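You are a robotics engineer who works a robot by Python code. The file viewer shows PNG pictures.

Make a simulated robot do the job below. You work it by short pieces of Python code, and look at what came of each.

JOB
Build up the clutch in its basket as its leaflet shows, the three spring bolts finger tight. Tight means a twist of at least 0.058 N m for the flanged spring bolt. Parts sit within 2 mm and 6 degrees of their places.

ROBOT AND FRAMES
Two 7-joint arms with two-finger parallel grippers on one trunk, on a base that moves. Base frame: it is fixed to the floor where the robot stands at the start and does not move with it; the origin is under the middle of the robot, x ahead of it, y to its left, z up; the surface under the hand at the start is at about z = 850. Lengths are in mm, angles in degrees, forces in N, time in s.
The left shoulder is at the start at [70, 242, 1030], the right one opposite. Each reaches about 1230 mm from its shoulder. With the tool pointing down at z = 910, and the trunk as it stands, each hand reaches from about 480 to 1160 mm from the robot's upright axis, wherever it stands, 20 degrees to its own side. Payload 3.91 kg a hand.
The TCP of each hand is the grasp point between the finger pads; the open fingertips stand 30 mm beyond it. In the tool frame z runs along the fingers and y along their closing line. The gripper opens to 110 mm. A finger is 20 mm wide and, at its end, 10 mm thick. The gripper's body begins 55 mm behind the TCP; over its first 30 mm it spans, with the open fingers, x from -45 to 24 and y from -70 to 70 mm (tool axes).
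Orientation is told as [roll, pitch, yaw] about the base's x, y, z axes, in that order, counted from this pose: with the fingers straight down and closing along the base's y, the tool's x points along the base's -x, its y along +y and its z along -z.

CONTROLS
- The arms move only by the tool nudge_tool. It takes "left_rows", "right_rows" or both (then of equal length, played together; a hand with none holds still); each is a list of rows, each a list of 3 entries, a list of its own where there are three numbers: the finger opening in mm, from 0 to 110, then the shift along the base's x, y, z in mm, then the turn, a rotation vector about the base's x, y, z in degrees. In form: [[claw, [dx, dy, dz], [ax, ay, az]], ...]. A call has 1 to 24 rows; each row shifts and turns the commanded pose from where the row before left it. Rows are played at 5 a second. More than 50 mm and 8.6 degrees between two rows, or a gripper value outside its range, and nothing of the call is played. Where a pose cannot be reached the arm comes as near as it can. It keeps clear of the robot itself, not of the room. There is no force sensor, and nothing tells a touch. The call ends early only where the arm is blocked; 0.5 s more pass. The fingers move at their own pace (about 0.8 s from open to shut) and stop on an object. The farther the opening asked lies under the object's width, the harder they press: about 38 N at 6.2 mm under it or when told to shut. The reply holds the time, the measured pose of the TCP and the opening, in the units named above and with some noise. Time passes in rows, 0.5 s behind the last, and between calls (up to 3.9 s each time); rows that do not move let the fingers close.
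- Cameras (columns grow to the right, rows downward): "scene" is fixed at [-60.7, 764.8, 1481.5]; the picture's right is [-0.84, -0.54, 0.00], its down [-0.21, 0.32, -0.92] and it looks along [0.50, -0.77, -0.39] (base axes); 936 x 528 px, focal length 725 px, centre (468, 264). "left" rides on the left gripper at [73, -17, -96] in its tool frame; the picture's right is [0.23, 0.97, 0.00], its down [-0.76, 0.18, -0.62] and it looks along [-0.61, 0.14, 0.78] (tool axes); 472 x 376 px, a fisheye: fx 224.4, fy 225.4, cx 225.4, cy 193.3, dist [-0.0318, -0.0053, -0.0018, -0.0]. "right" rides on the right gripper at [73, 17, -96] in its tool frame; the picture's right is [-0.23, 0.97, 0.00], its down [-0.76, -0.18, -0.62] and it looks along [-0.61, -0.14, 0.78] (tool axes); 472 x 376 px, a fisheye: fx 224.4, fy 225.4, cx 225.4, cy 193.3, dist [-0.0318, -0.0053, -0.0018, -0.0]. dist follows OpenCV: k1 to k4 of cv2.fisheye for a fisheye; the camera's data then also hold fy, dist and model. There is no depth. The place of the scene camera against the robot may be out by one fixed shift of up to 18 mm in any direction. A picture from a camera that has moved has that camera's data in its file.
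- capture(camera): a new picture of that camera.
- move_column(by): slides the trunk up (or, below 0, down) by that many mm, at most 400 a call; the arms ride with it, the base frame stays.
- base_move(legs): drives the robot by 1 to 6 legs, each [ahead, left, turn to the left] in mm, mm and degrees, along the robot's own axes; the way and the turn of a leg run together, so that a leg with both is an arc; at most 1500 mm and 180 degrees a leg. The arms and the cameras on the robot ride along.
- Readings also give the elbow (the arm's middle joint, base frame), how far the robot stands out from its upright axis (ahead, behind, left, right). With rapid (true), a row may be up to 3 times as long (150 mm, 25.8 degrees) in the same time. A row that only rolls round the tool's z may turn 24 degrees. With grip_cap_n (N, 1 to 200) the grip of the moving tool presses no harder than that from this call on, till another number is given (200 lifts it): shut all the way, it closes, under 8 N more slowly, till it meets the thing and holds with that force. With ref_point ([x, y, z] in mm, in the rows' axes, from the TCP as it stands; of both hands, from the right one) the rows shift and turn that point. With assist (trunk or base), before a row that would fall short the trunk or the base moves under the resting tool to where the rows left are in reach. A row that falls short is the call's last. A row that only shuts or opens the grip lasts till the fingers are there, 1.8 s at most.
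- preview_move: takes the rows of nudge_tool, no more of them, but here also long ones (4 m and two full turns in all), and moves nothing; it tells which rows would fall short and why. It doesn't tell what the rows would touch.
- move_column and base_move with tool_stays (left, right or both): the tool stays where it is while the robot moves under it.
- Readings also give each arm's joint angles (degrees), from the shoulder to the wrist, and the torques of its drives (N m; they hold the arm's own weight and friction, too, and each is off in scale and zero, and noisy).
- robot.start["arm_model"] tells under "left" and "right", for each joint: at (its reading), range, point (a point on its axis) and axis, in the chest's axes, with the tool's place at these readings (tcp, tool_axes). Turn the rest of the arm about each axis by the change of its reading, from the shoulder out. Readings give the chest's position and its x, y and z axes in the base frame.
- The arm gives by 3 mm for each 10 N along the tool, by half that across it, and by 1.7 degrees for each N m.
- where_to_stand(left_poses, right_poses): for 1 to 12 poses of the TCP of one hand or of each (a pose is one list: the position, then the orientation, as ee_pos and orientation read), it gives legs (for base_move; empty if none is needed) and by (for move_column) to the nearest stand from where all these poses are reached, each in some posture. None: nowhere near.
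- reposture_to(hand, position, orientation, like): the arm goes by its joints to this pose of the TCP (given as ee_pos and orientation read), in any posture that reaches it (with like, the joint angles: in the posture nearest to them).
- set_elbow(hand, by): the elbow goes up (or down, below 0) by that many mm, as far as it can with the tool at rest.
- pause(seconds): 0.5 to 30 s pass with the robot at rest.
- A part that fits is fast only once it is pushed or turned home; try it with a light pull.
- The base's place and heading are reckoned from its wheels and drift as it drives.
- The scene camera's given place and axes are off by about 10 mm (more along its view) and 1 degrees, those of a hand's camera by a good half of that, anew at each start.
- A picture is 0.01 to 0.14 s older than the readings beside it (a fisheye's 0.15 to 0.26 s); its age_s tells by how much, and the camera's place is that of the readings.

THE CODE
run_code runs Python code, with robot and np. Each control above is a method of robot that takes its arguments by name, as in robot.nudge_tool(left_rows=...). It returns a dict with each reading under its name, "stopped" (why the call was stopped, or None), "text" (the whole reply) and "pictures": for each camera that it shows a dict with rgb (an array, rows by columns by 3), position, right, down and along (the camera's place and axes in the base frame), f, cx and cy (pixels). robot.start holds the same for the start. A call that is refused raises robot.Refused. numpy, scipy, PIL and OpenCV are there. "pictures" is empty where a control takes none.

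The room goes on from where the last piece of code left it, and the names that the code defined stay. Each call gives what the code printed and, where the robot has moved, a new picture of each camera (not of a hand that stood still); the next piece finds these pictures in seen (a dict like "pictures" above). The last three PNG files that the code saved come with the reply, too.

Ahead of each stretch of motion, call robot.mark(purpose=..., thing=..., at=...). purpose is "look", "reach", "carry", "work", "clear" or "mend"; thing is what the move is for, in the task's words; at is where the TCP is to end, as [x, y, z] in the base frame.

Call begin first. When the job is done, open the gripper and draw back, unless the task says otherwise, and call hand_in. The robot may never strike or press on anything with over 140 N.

Request:
begin()

```text
The code runs in /workdir/runs/start0.
clock: 0.0
left_ee_pos: [616.1, 178.7, 1157.1]
left_orientation: [0.1, 0.0, 0.0]
left_width: 109.7
left_joint angles: [105.1, 46.2, -70.0, 114.3, 113.3, -112.7, 74.7]
left_joint torques: [55.28, -2.54, 13.09, -3.24, -0.02, -0.1, 0.9]
left_elbow: [449.7, 608.2, 1145.4]
right_ee_pos: [768.1, -439.4, 1142.4]
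right_orientation: [-0.1, 0.1, 0.0]
right_width: 110.2
right_joint angles: [104.5, 57.6, -76.0, 91.8, -80.9, 115.4, -142.9]
right_joint torques: [39.11, -6.95, 20.28, -1.17, 0.23, -0.24, 0.03]
right_elbow: [377.5, -680.9, 1119.4]
trunk travel left (down, up): [-475.0, 465.0]
robot x, y, heading: [2.1, -2.4, 0.1]
stands out: [835.0, 270.0, 697.0, 770.0]
chest position: [9.7, -0.1, 1029.4]
chest axes: [[1.0, 0.0, -0.0091], [0.0, 1.0, 0.0012], [0.0091, -0.0012, 1.0]]
at 0 s; pictures: scene, right, left
```

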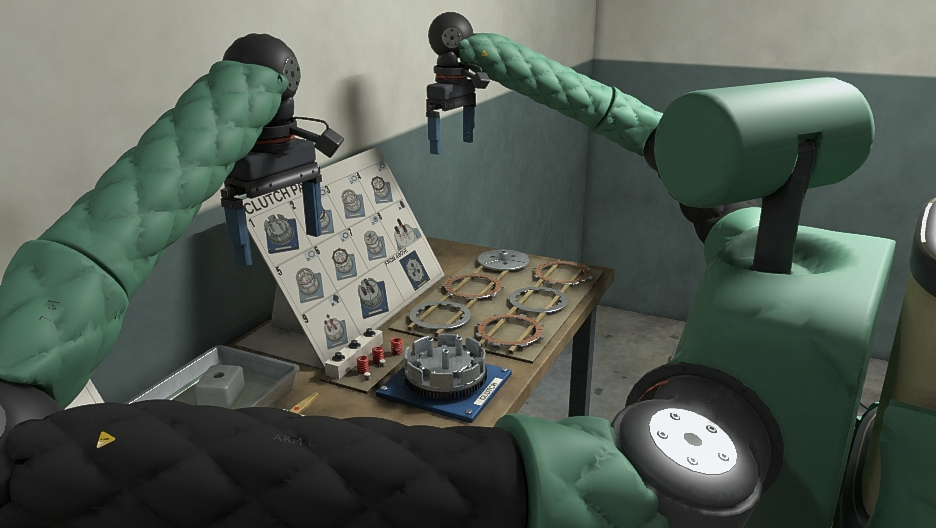

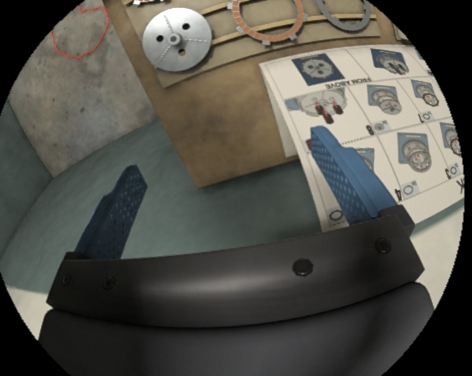

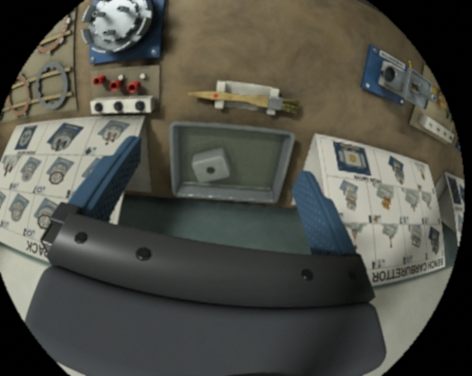

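```python
from PIL import Image
import cv2, os, json
print(robot.start.keys())
for k,v in robot.start.items():
    if k not in ('pictures',): print(k, v)
P=robot.start['pictures']
for c in P:
    print(c,{k:v for k,v in P[c].items() if k!='rgb'})
def crop(pic,box,s,name):
    im=Image.fromarray(pic['rgb'] if isinstance(pic,dict) else pic).crop(box)
    im=im.resize((int(im.width*s),int(im.height*s)),Image.BICUBIC); im.save(name); return name
crop(P['scene'],(220,130,460,380),5,'a.png')
crop(P['scene'],(310,230,630,430),4.5,'b.png')
print(os.getcwd())
```

```text
dict_keys(['stopped', 'text', 'clock', 'left_ee_pos', 'left_orientation', 'left_width', 'left_joint angles', 'left_joint torques', 'left_elbow', 'right_ee_pos', 'right_orientation', 'right_width', 'right_joint angles', 'right_joint torques', 'right_elbow', 'trunk travel left (down, up)', 'robot x, y, heading', 'stands out', 'chest position', 'chest axes', 'pictures', 'arm_model'])
stopped None
text clock: 0.0
left_ee_pos: [616.1, 178.7, 1157.1]
left_orientation: [0.1, 0.0, 0.0]
left_width: 109.7
left_joint angles: [105.1, 46.2, -70.0, 114.3, 113.3, -112.7, 74.7]
left_joint torques: [55.28, -2.54, 13.09, -3.24, -0.02, -0.1, 0.9]
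left_elbow: [449.7, 608.2, 1145.4]
right_ee_pos: [768.1, -439.4, 1142.4]
right_orientation: [-0.1, 0.1, 0.0]
right_width: 110.2
right_joint angles: [104.5, 57.6, -76.0, 91.8, -80.9, 115.4, -142.9]
right_joint torques: [39.11, -6.95, 20.28, -1.17, 0.23, -0.24, 0.03]
right_elbow: [377.5, -680.9, 1119.4]
trunk travel left (down, up): [-475.0, 465.0]
robot x, y, heading: [2.1, -2.4, 0.1]
stands out: [835.0, 270.0, 697.0, 770.0]
chest position: [9.7, -0.1, 1029.4]
chest axes: [[1.0, 0.0, -0.0091], [0.0, 1.0, 0.0012], [0.0091, -0.0012, 1.0]]
clock 0.0
left_ee_pos [616.1, 178.7, 1157.1]
left_orientation [0.1, 0.0, 0.0]
left_width 109.7
left_joint angles [105.1, 46.2, -70.0, 114.3, 113.3, -112.7, 74.7]
left_joint torques [55.28, -2.54, 13.09, -3.24, -0.02, -0.1, 0.9]
left_elbow [449.7, 608.2, 1145.4]
right_ee_pos [768.1, -439.4, 1142.4]
right_orientation [-0.1, 0.1, 0.0]
right_width 110.2
right_joint angles [104.5, 57.6, -76.0, 91.8, -80.9, 115.4, -142.9]
right_joint torques [39.11, -6.95, 20.28, -1.17, 0.23, -0.24, 0.03]
right_elbow [377.5, -680.9, 1119.4]
trunk travel left (down, up) [-475.0, 465.0]
robot x, y, heading [2.1, -2.4, 0.1]
stands out [835.0, 270.0, 697.0, 770.0]
chest position [9.7, -0.1, 1029.4]
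chest axes [[1.0, 0.0, -0.0091], [0.0, 1.0, 0.0012], [0.0091, -0.0012, 1.0]]
arm_model {'left': {'at': [105.06, 46.2, -69.97, 114.3, 113.35, -112.71, 74.68], 'range': [[-66.0, 170.0], [-23.0, 147.0], [-147.0, 147.0], [2.0, 144.0], [-164.0, 164.0], [-115.0, 115.0], [-172.0, 172.0]], 'point': [[60.6, 157.1, 1.1], [60.6, 243.8, 1.0], [168.8, 360.9, 31.0], [442.0, 610.1, 120.1], [511.0, 482.5, 196.7], [591.4, 180.7, 329.6], [592.4, 180.6, 274.6]], 'axis': [[0.0, -1.0, 0.0012], [-0.2687, 0.0012, 0.9632], [-0.6667, -0.722, -0.1851], [0.4906, -0.2381, -0.8382], [-0.237, 0.8892, -0.3913], [-0.9643, -0.2643, -0.0165], [-0.0174, 0.0012, 0.9998]], 'slides': [False, False, False, False, False, False, False], 'tcp': [594.7, 180.5, 139.6], 'tool_axes': [[-0.9998, -0.0001, -0.0174], [-0.0001, 1.0, -0.0012], [0.0174, -0.0012, -0.9998]]}, 'right': {'at': [104.47, 57.6, -76.03, 91.75, -80.95, 115.39, -142.88], 'range': [[-66.0, 170.0], [-23.0, 147.0], [-147.0, 147.0], [2.0, 144.0], [-164.0, 164.0], [-115.0, 115.0], [-172.0, 172.0]], 'point': [[60.6, -154.6, 1.5], [60.6, -241.2, 1.6], [144.6, -378.2, 24.3], [367.6, -678.4, 93.6], [501.4, -621.9, 169.6], [743.4, -436.5, 319.0], [744.4, -436.6, 264.1]], 'axis': [[0.0, -1.0, 0.0012], [0.2587, -0.0012, -0.9659], [0.5176, -0.8441, 0.1397], [-0.448, -0.1283, 0.8848], [0.7128, 0.5461, 0.4401], [-0.6035, 0.7973, -0.0121], [0.0174, -0.002, -0.9998]], 'slides': [False, False, False, False, False, False, False], 'tcp': [746.7, -436.9, 129.1], 'tool_axes': [[-0.9998, -0.0001, -0.0174], [0.0, 1.0, -0.002], [0.0174, -0.002, -0.9998]]}}
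scene {'position': array([ -60.7,  764.8, 1481.5]), 'right': array([-0.8385, -0.5448,  0.    ]), 'down': array([-0.21  ,  0.3232, -0.9227]), 'along': array([ 0.5027, -0.7737, -0.3855]), 'f': 725.3, 'cx': 468.0, 'cy': 264.0, 'age_s': 0.04}
right {'position': array([ 695.1, -423.2, 1239.1]), 'right': array([ 2.273e-01,  9.739e-01, -1.000e-04]), 'down': array([ 0.7623, -0.1779,  0.6223]), 'along': array([ 0.606 , -0.1415, -0.7828]), 'f': 224.4, 'cx': 225.4, 'cy': 193.3, 'fy': 225.4, 'dist': array([-0.0318, -0.0053, -0.0018, -0.    ]), 'model': 'fisheye', 'age_s': 0.228}
left {'position': array([ 542.4,  160.9, 1253.4]), 'right': array([-2.276e-01,  9.737e-01,  9.000e-04]), 'down': array([0.7611, 0.1773, 0.6239]), 'along': array([ 0.6074,  0.1427, -0.7815]), 'f': 224.4, 'cx': 225.4, 'cy': 193.3, 'fy': 225.4, 'dist': array([-0.0318, -0.0053, -0.0018, -0.    ]), 'model': 'fisheye', 'age_s': 0.227}
/workdir/runs/start0
at 0 s; pictures: a.png, b.png
```

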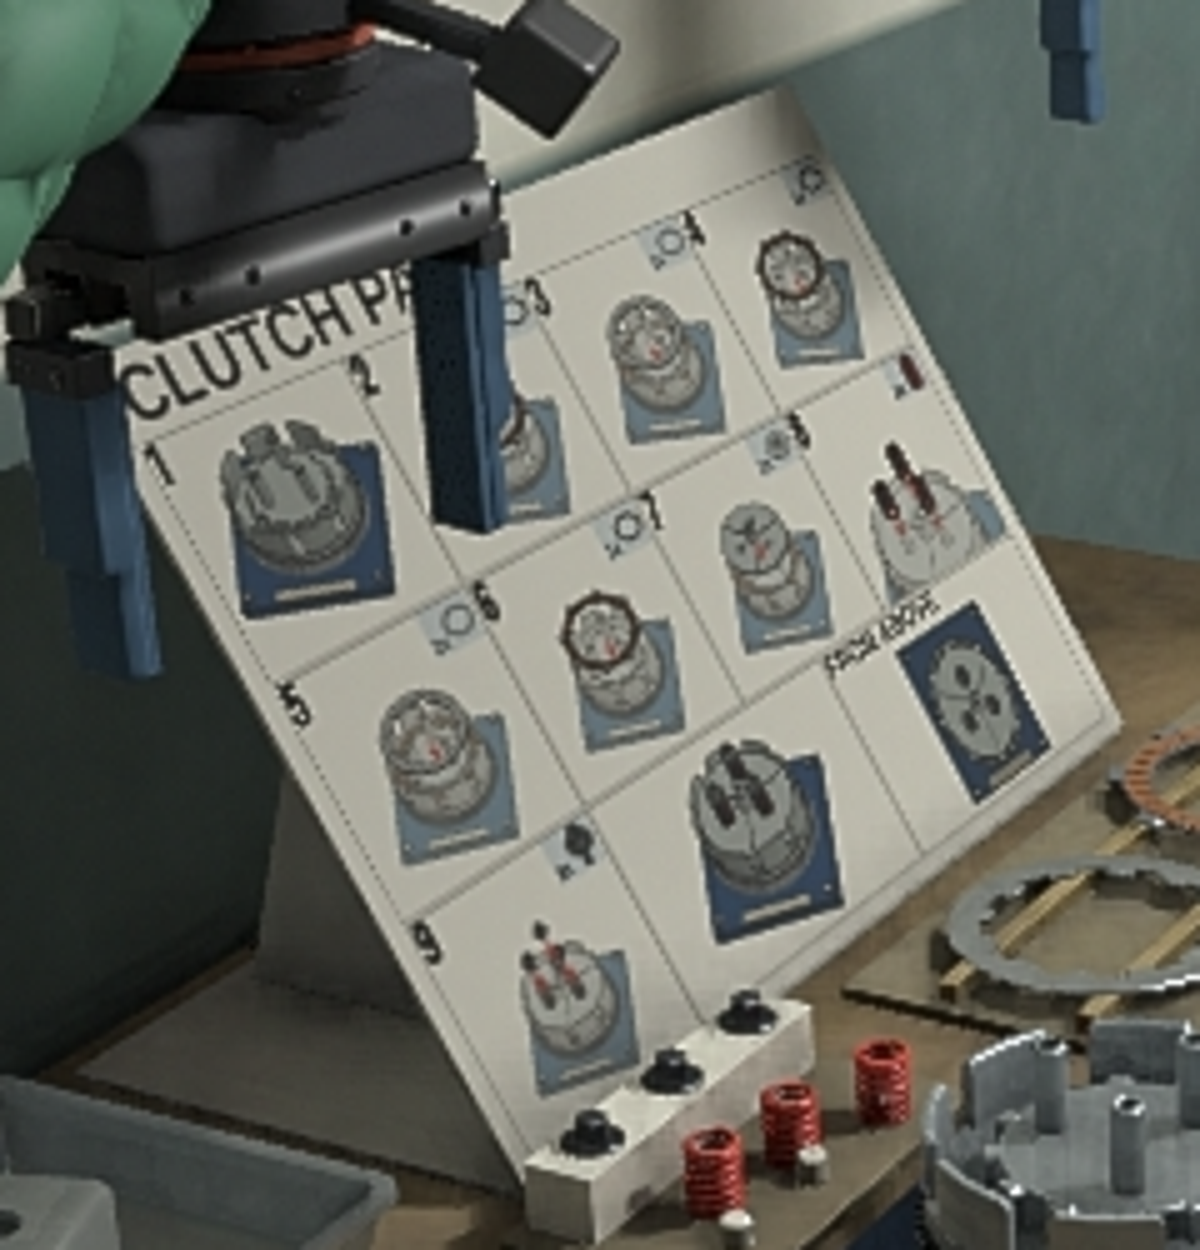

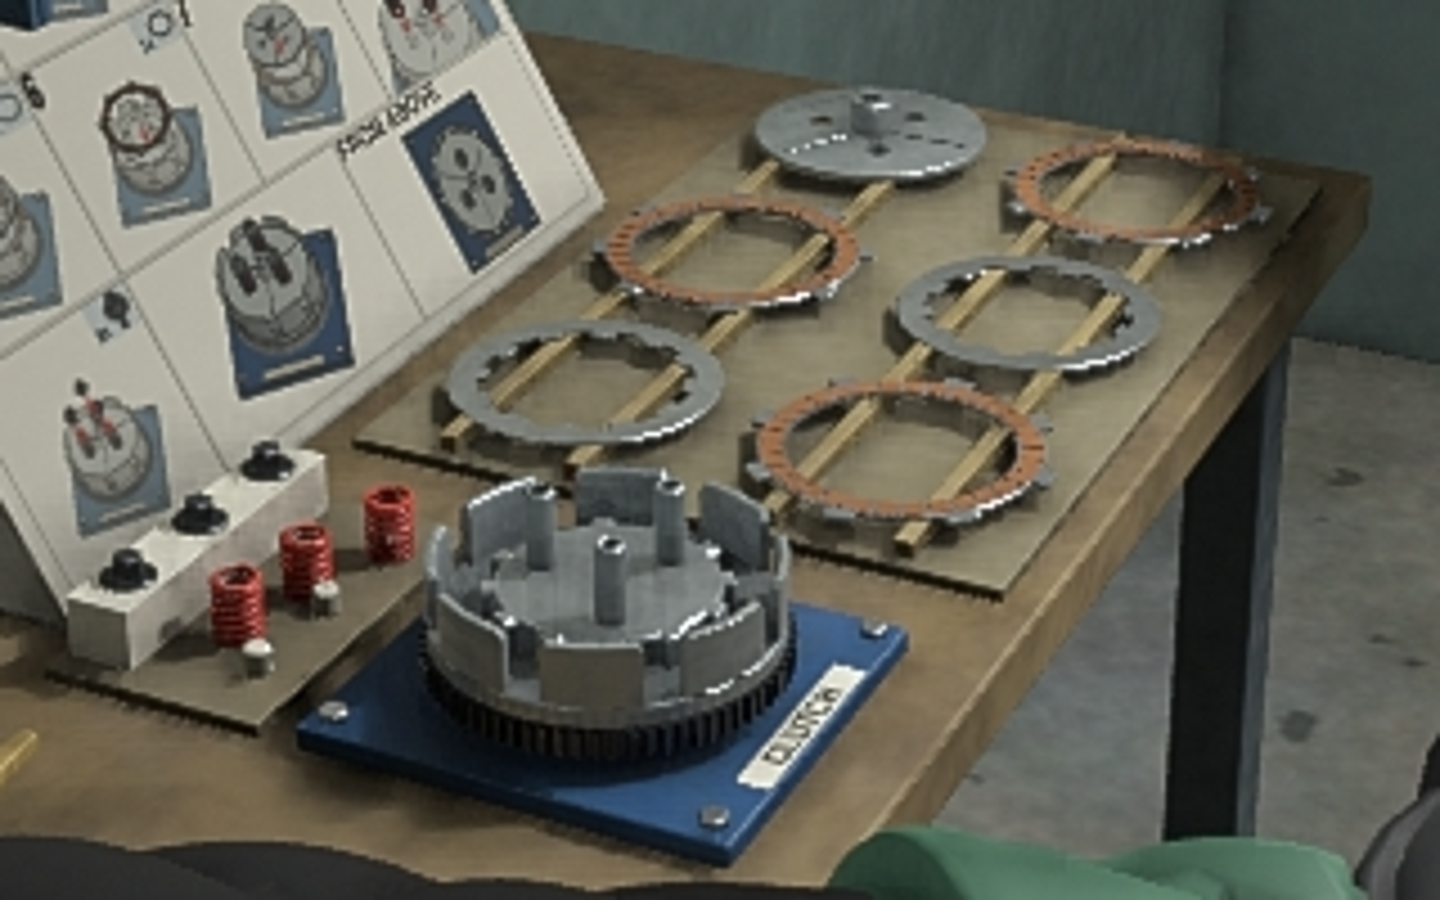

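```python
import numpy as np, cv2
from scipy.spatial.transform import Rotation as Rot
from scipy.optimize import least_squares
def avg(cam,n=8):
    ps=[robot.capture(camera=cam)['pictures'][cam] for i in range(n)]
    p=dict(ps[-1]); p['rgbf']=np.mean([q['rgb'].astype(float) for q in ps],0); p['rgb']=p['rgbf'].round().astype(np.uint8)
    for k in ('position','right','down','along'):
        p[k]=np.mean([q[k] for q in ps],0)
    p['sd']=np.std([q['position'] for q in ps],0)
    return p
def Rm(p):
    R=np.array([p['right'],p['down'],p['along']],float)
    u,s,vt=np.linalg.svd(R); return u@vt
def proj(p,X):
    X=np.asarray(X,float); sh=X.shape[:-1]
    c=(X.reshape(-1,3)-p['position'])@Rm(p).T
    if p.get('model')=='fisheye':
        r=np.hypot(c[:,0],c[:,1]); th=np.arctan2(r,c[:,2]); k=p['dist']
        td=th*(1+k[0]*th**2+k[1]*th**4+k[2]*th**6+k[3]*th**8)
        s=td/np.maximum(r,1e-9)
        uv=np.stack([p['f']*c[:,0]*s+p['cx'],p['fy']*c[:,1]*s+p['cy']],1)
    else:
        uv=np.stack([p['f']*c[:,0]/c[:,2]+p['cx'],p['f']*c[:,1]/c[:,2]+p['cy']],1)
    return uv.reshape(*sh,2)
def ray(p,uv):
    uv=np.asarray(uv,float); sh=uv.shape[:-1]; uv=uv.reshape(-1,2)
    if p.get('model')=='fisheye':
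        x=(uv[:,0]-p['cx'])/p['f']; y=(uv[:,1]-p['cy'])/p['fy']; td=np.hypot(x,y); th=td.copy(); k=p['dist']
        for i in range(20): th=td/(1+k[0]*th**2+k[1]*th**4+k[2]*th**6+k[3]*th**8)
        s=np.sin(th)/np.maximum(td,1e-9); d=np.stack([x*s,y*s,np.cos(th)],1)
    else:
        d=np.stack([(uv[:,0]-p['cx'])/p['f'],(uv[:,1]-p['cy'])/p['f'],np.ones(len(uv))],1); d/=np.linalg.norm(d,axis=1)[:,None]
    return (d@Rm(p)).reshape(*sh,3)
def onz(p,uv,z):
    d=ray(p,uv); t=(z-p['position'][2])/d[...,2]
    return p['position']+d*t[...,None]
def tri(obs):
    A=np.zeros((3,3));b=np.zeros(3)
    for p,uv in obs:
        d=ray(p,uv); M=np.eye(3)-np.outer(d,d); A+=M; b+=M@p['position']
    X=np.linalg.solve(A,b)
    return X,[np.round(proj(p,X)-uv,1) for p,uv in obs]
def ortho(p,c,half,z,s=4,name=None,grid=None,hy=None):
    # picture up = +x, picture left = +y
    hy=hy or half
    n=int(2*half*s); m=int(2*hy*s)
    xs=c[0]+half-(np.arange(n)+.5)/s; ys=c[1]+hy-(np.arange(m)+.5)/s
    X=np.stack([xs[:,None]+0*ys[None],0*xs[:,None]+ys[None],np.full((n,m),z)],-1)
    uv=proj(p,X).astype(np.float32)
    im=cv2.remap(p['rgb'],uv[...,0],uv[...,1],cv2.INTER_CUBIC)
    if grid:
        im=im.copy()
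        for x in np.arange(np.ceil((c[0]-half)/grid)*grid,c[0]+half,grid):
            r=int((c[0]+half-x)*s); cv2.line(im,(0,r),(12,r),(0,255,0),1); cv2.putText(im,str(int(x)),(14,r+4),0,.4,(0,255,0))
            for y in np.arange(np.ceil((c[1]-hy)/grid)*grid,c[1]+hy,grid):
                q=int((c[1]+hy-y)*s); cv2.drawMarker(im,(q,r),(0,255,0),cv2.MARKER_CROSS,5,1)
        for y in np.arange(np.ceil((c[1]-hy)/grid)*grid,c[1]+hy,grid):
            q=int((c[1]+hy-y)*s); cv2.putText(im,str(int(y)),(q-12,12),0,.4,(0,255,0))
    if name: Image.fromarray(im).save(name)
    return im
S0=avg('scene',12); L0=avg('left',12); R0=avg('right',12)
print(S0['sd'],L0['sd'],R0['sd'])
print(robot.capture(camera='scene')['text'])
ortho(S0,(570,-220),220,862,s=2,name='a.png',grid=50,hy=360)
ortho(L0,(570,-50),200,862,s=3,name='b.png',grid=50,hy=250)
ortho(R0,(620,-350),200,862,s=3,name='c.png',grid=50,hy=250)
```

```text
[7.10542736e-15 1.13686838e-13 0.00000000e+00] [1.13686838e-13 2.84217094e-14 2.27373675e-13] [2.27373675e-13 1.13686838e-13 2.27373675e-13]
taken
at 0 s; pictures: a.png, b.png, c.png
```

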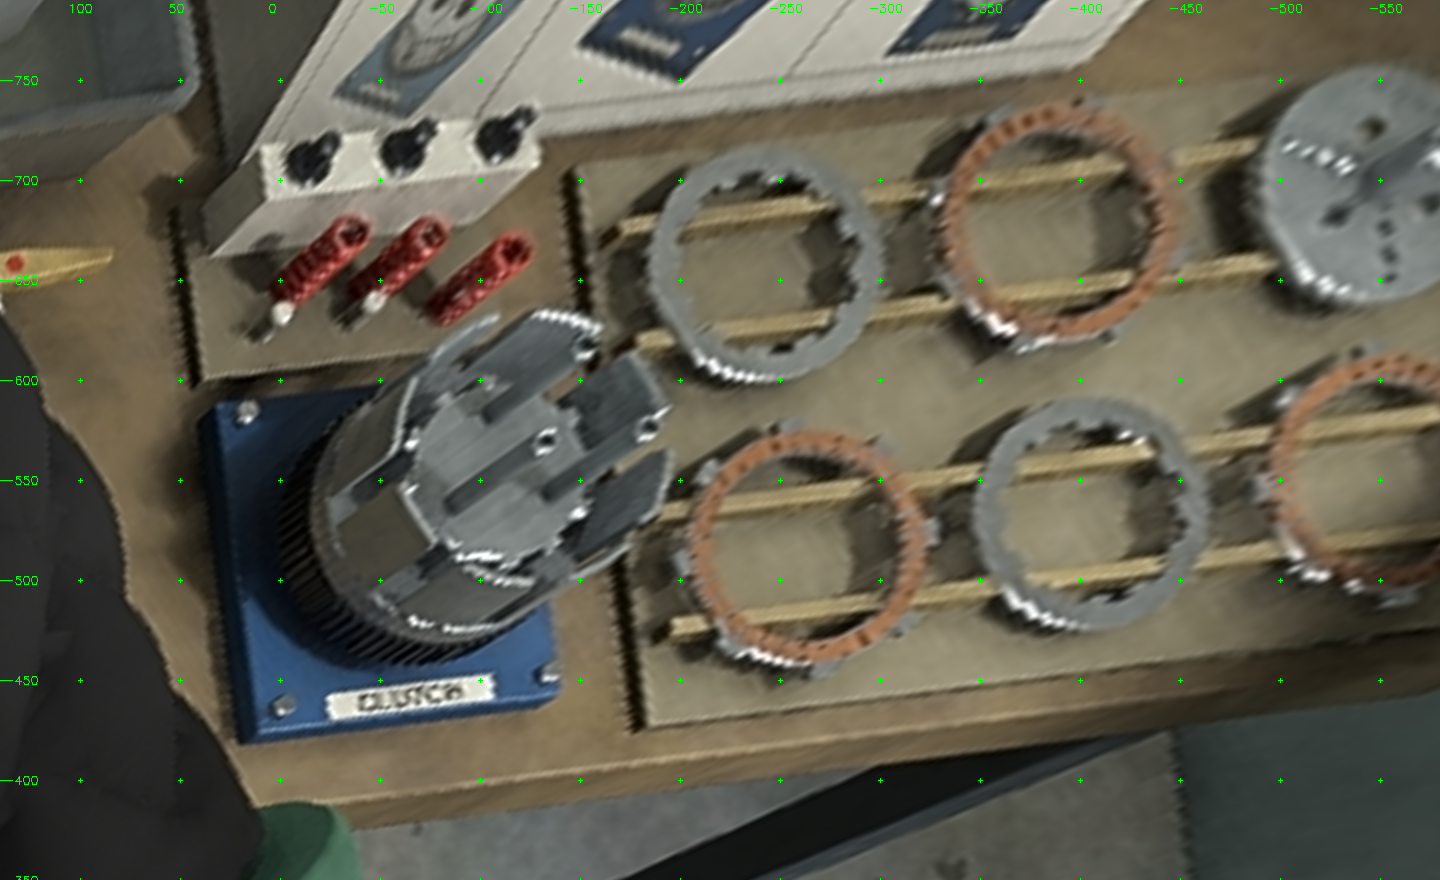

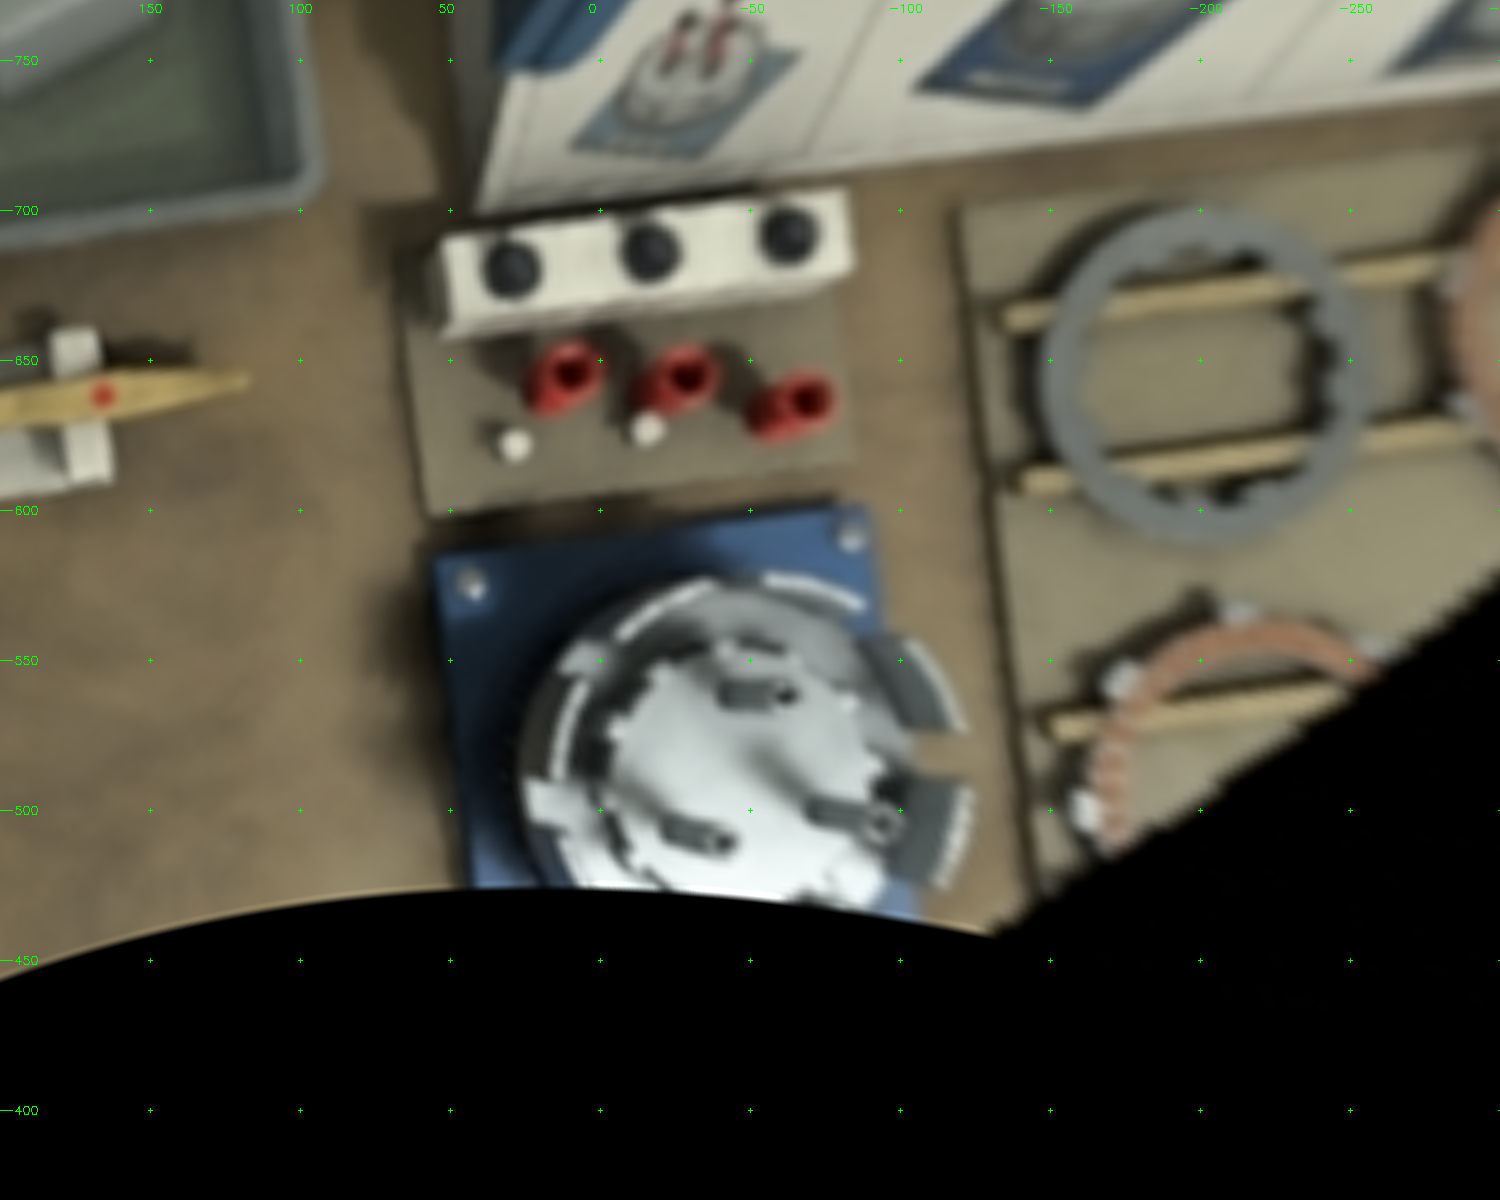

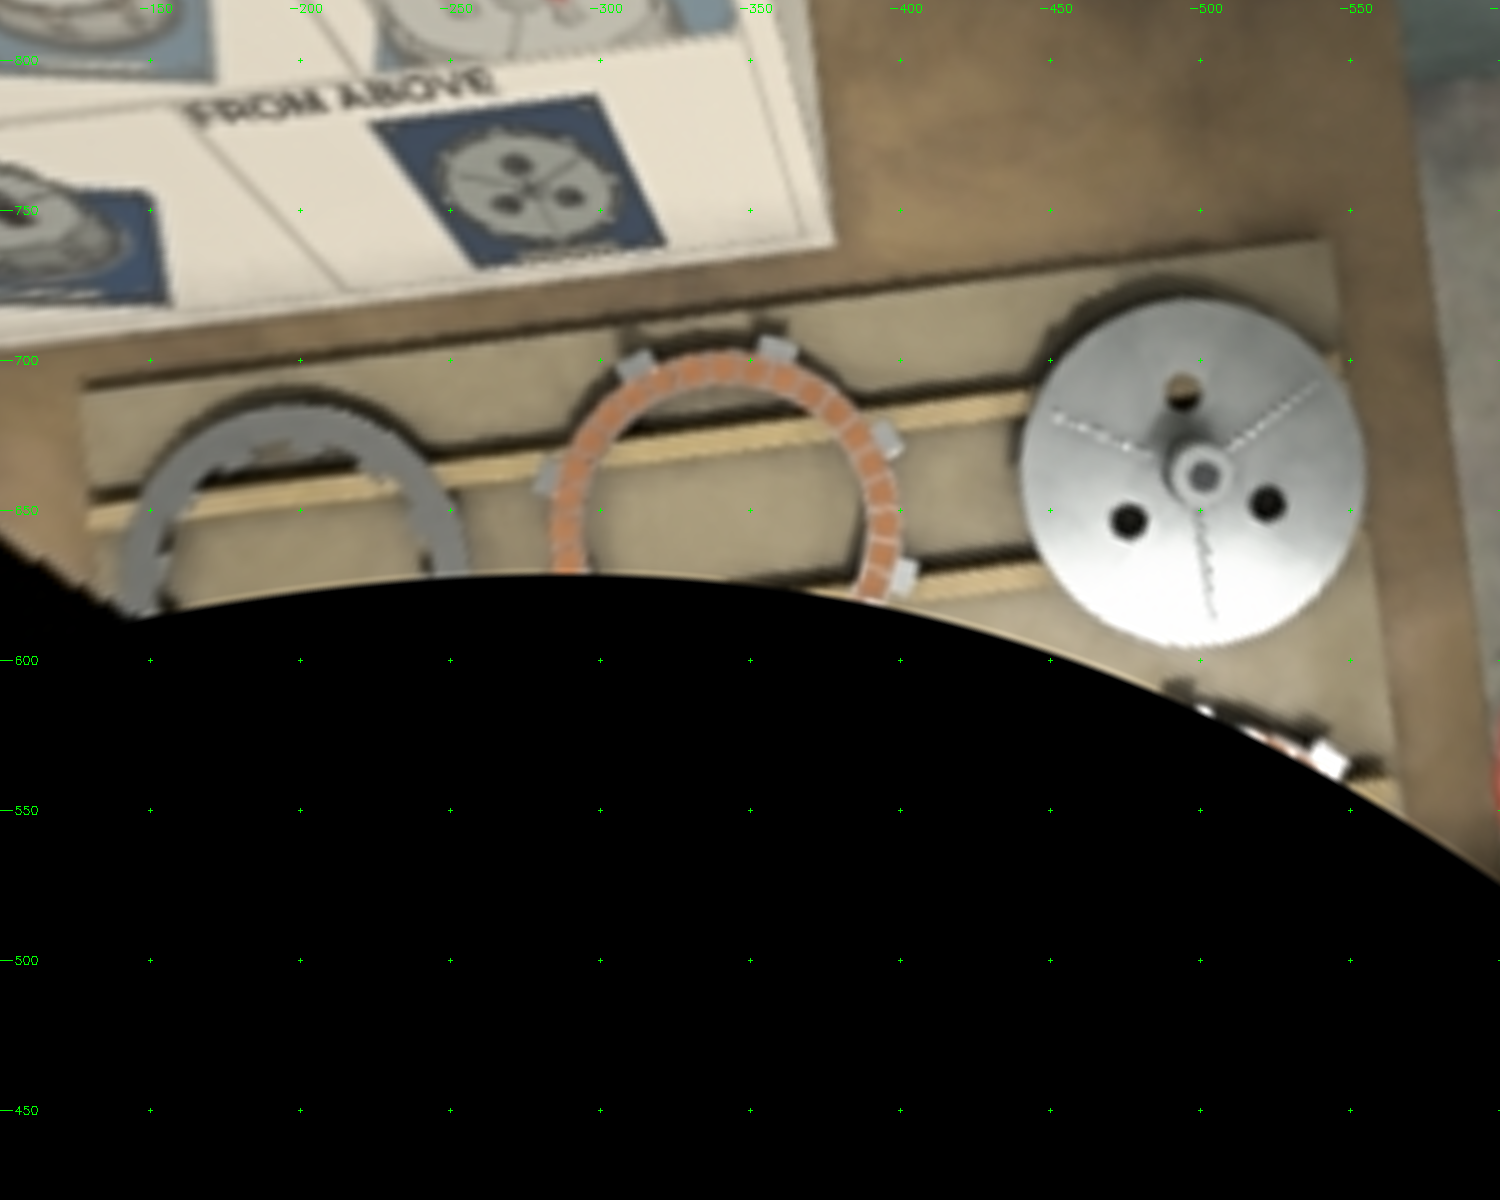

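```python
def rectify(p,quad,W,H,name):
    M=cv2.getPerspectiveTransform(np.float32([[0,0],[W,0],[W,H],[0,H]]),np.float32(quad))
    im=cv2.warpPerspective(p['rgb'],M,(W,H),flags=cv2.WARP_INVERSE_MAP|cv2.INTER_LANCZOS4); Image.fromarray(im).save(name)
rectify(S0,[(237,200),(376,146),(444,273),(326,371)],1500,1200,'a.png')
im=Image.fromarray(R0['rgb']).rotate(180).crop((0,130,230,350)); im.resize((im.width*6,im.height*6),Image.LANCZOS).save('b.png')
im=Image.fromarray(L0['rgb']).rotate(180).crop((290,100,472,376)); im.resize((im.width*5,im.height*5),Image.LANCZOS).save('c.png')
```

```text
at 0 s; pictures: a.png, b.png, c.png
```

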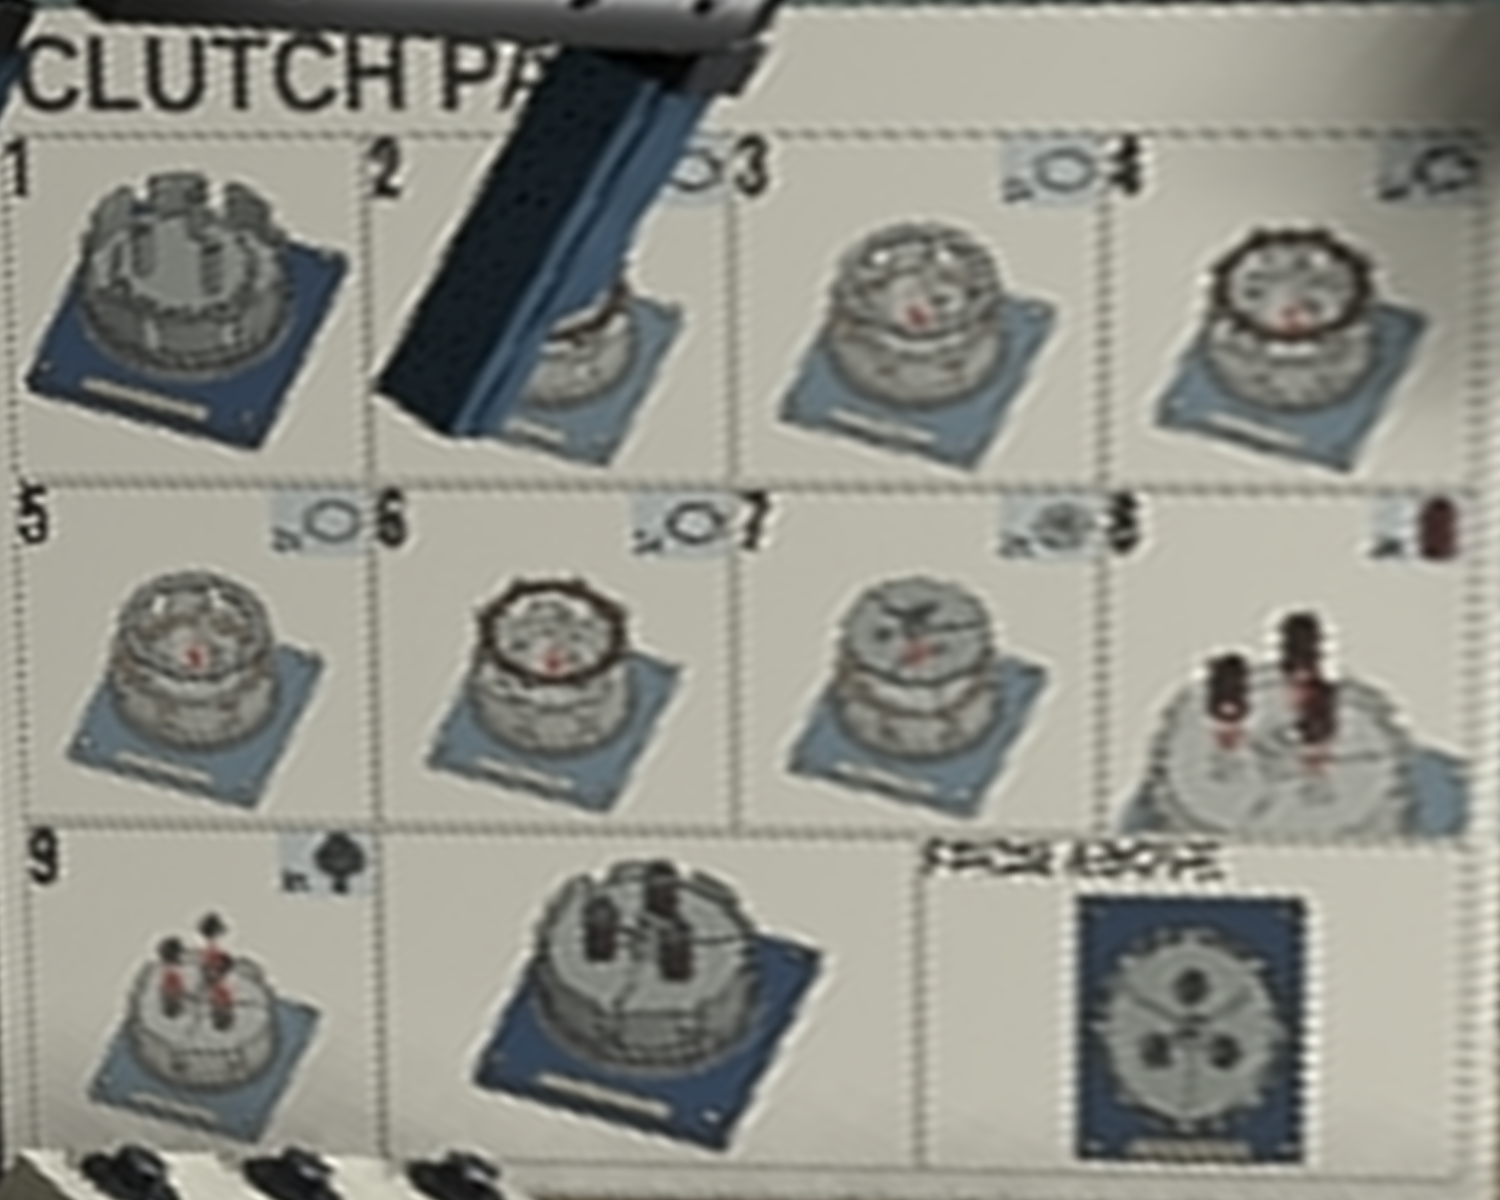

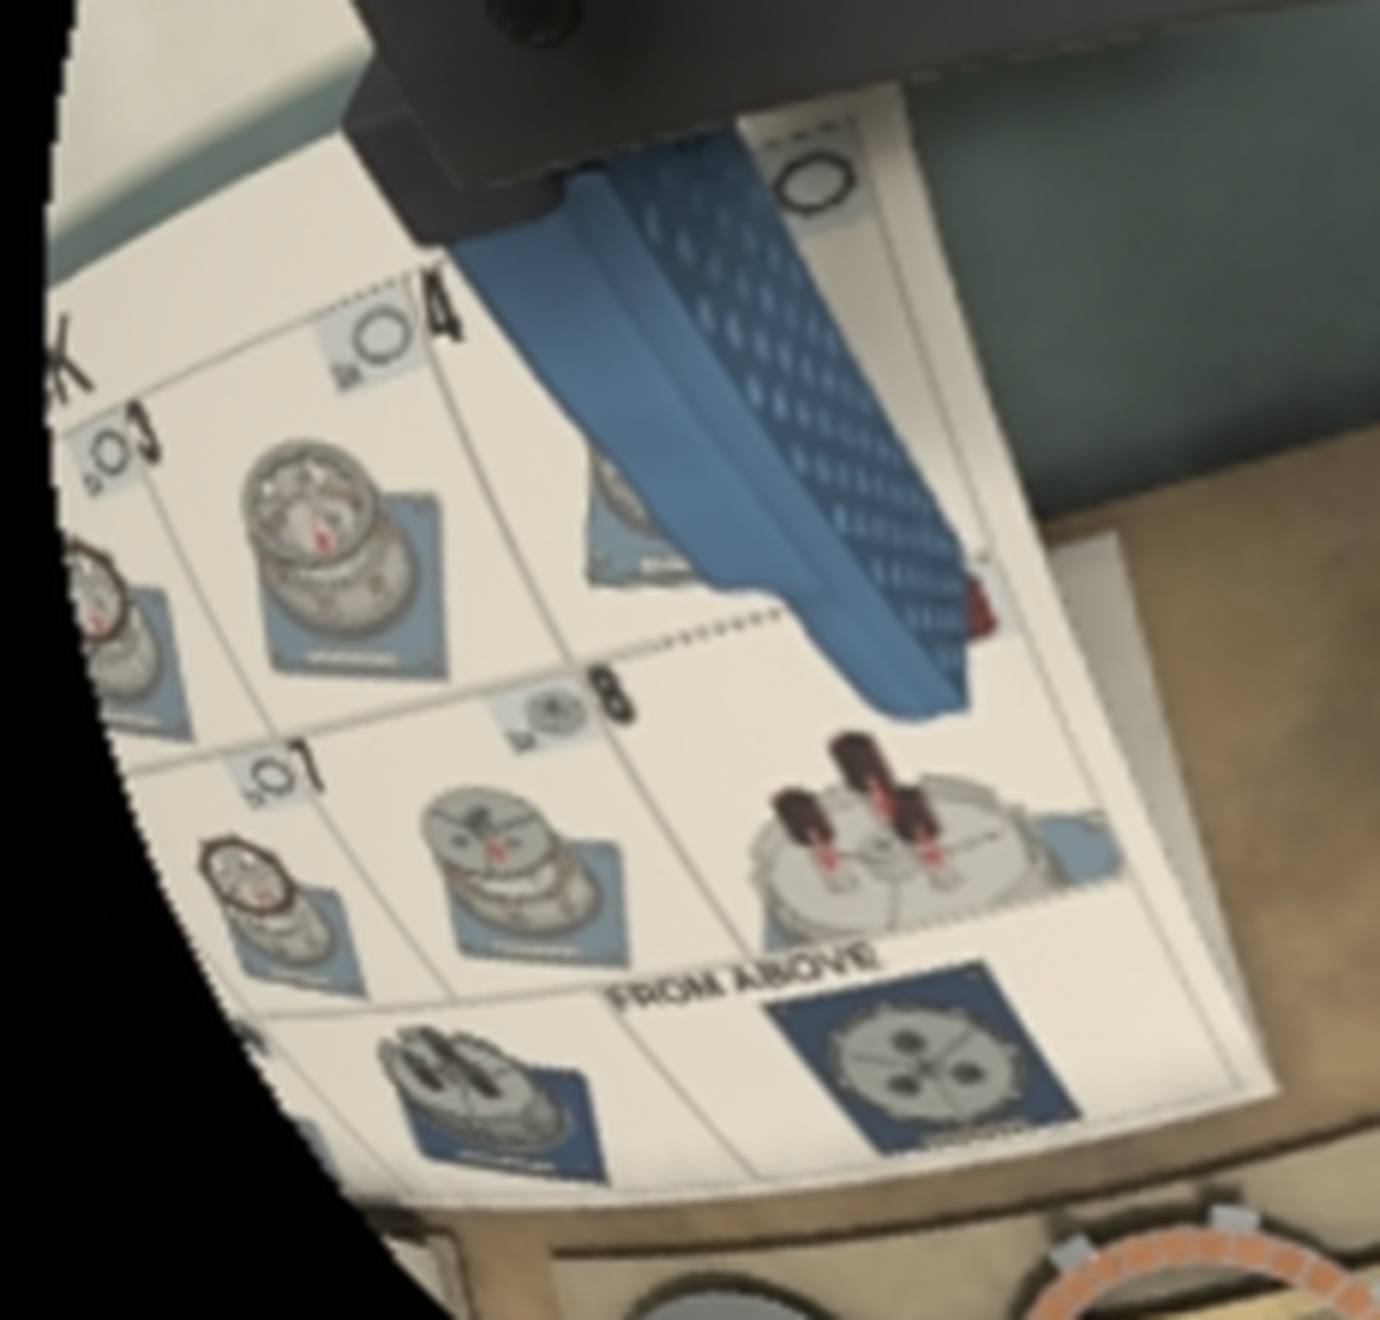

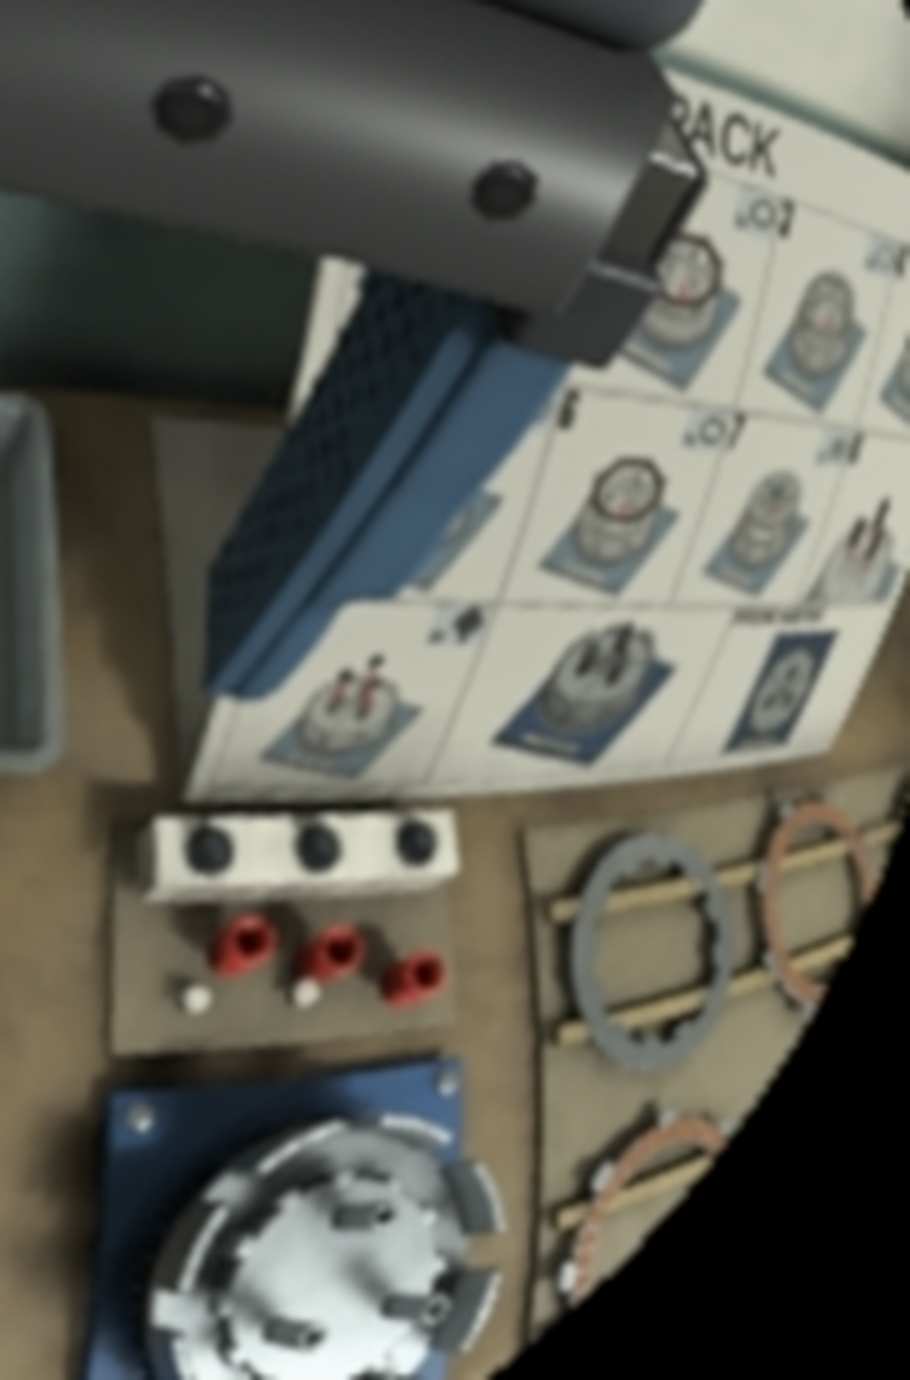

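```python
AM=robot.start['arm_model']
def pv(hand,rows):
    try:
        r=robot.preview_move(**{hand+'_rows':rows}); print(r['text'])
    except robot.Refused as e: print('refused',e)
p0=np.array(robot.start['right_ee_pos'])
pts=[(505,-220,1000),(505,-220,888),(505,-220,990),(510,-30,990),(510,-30,930),(510,-30,990),(630,-10,990),(680,30,910)]
rows=[];q=p0
for t in pts:
    rows.append([60,list(np.array(t)-q),[0,0,5 if not rows else 0]]); q=np.array(t,float)
pv('right',rows)
print(robot.where_to_stand(right_poses=[[*t,0,0,5] for t in pts]+[[535,-515,888,0,0,5],[663,-498,900,0,0,5]])['text'])
for c,box in (('right',(40,110,200,290)),('right',(290,110,430,250))):
    crop(R0,box,7,'a.png' if box[0]==40 else 'b.png')
crop(S0,(410,70,500,165),10,'c.png')
```

```text
every row is in reach
legs: []
by: 0.0
at 0 s; pictures: scene, a.png, b.png, c.png
```

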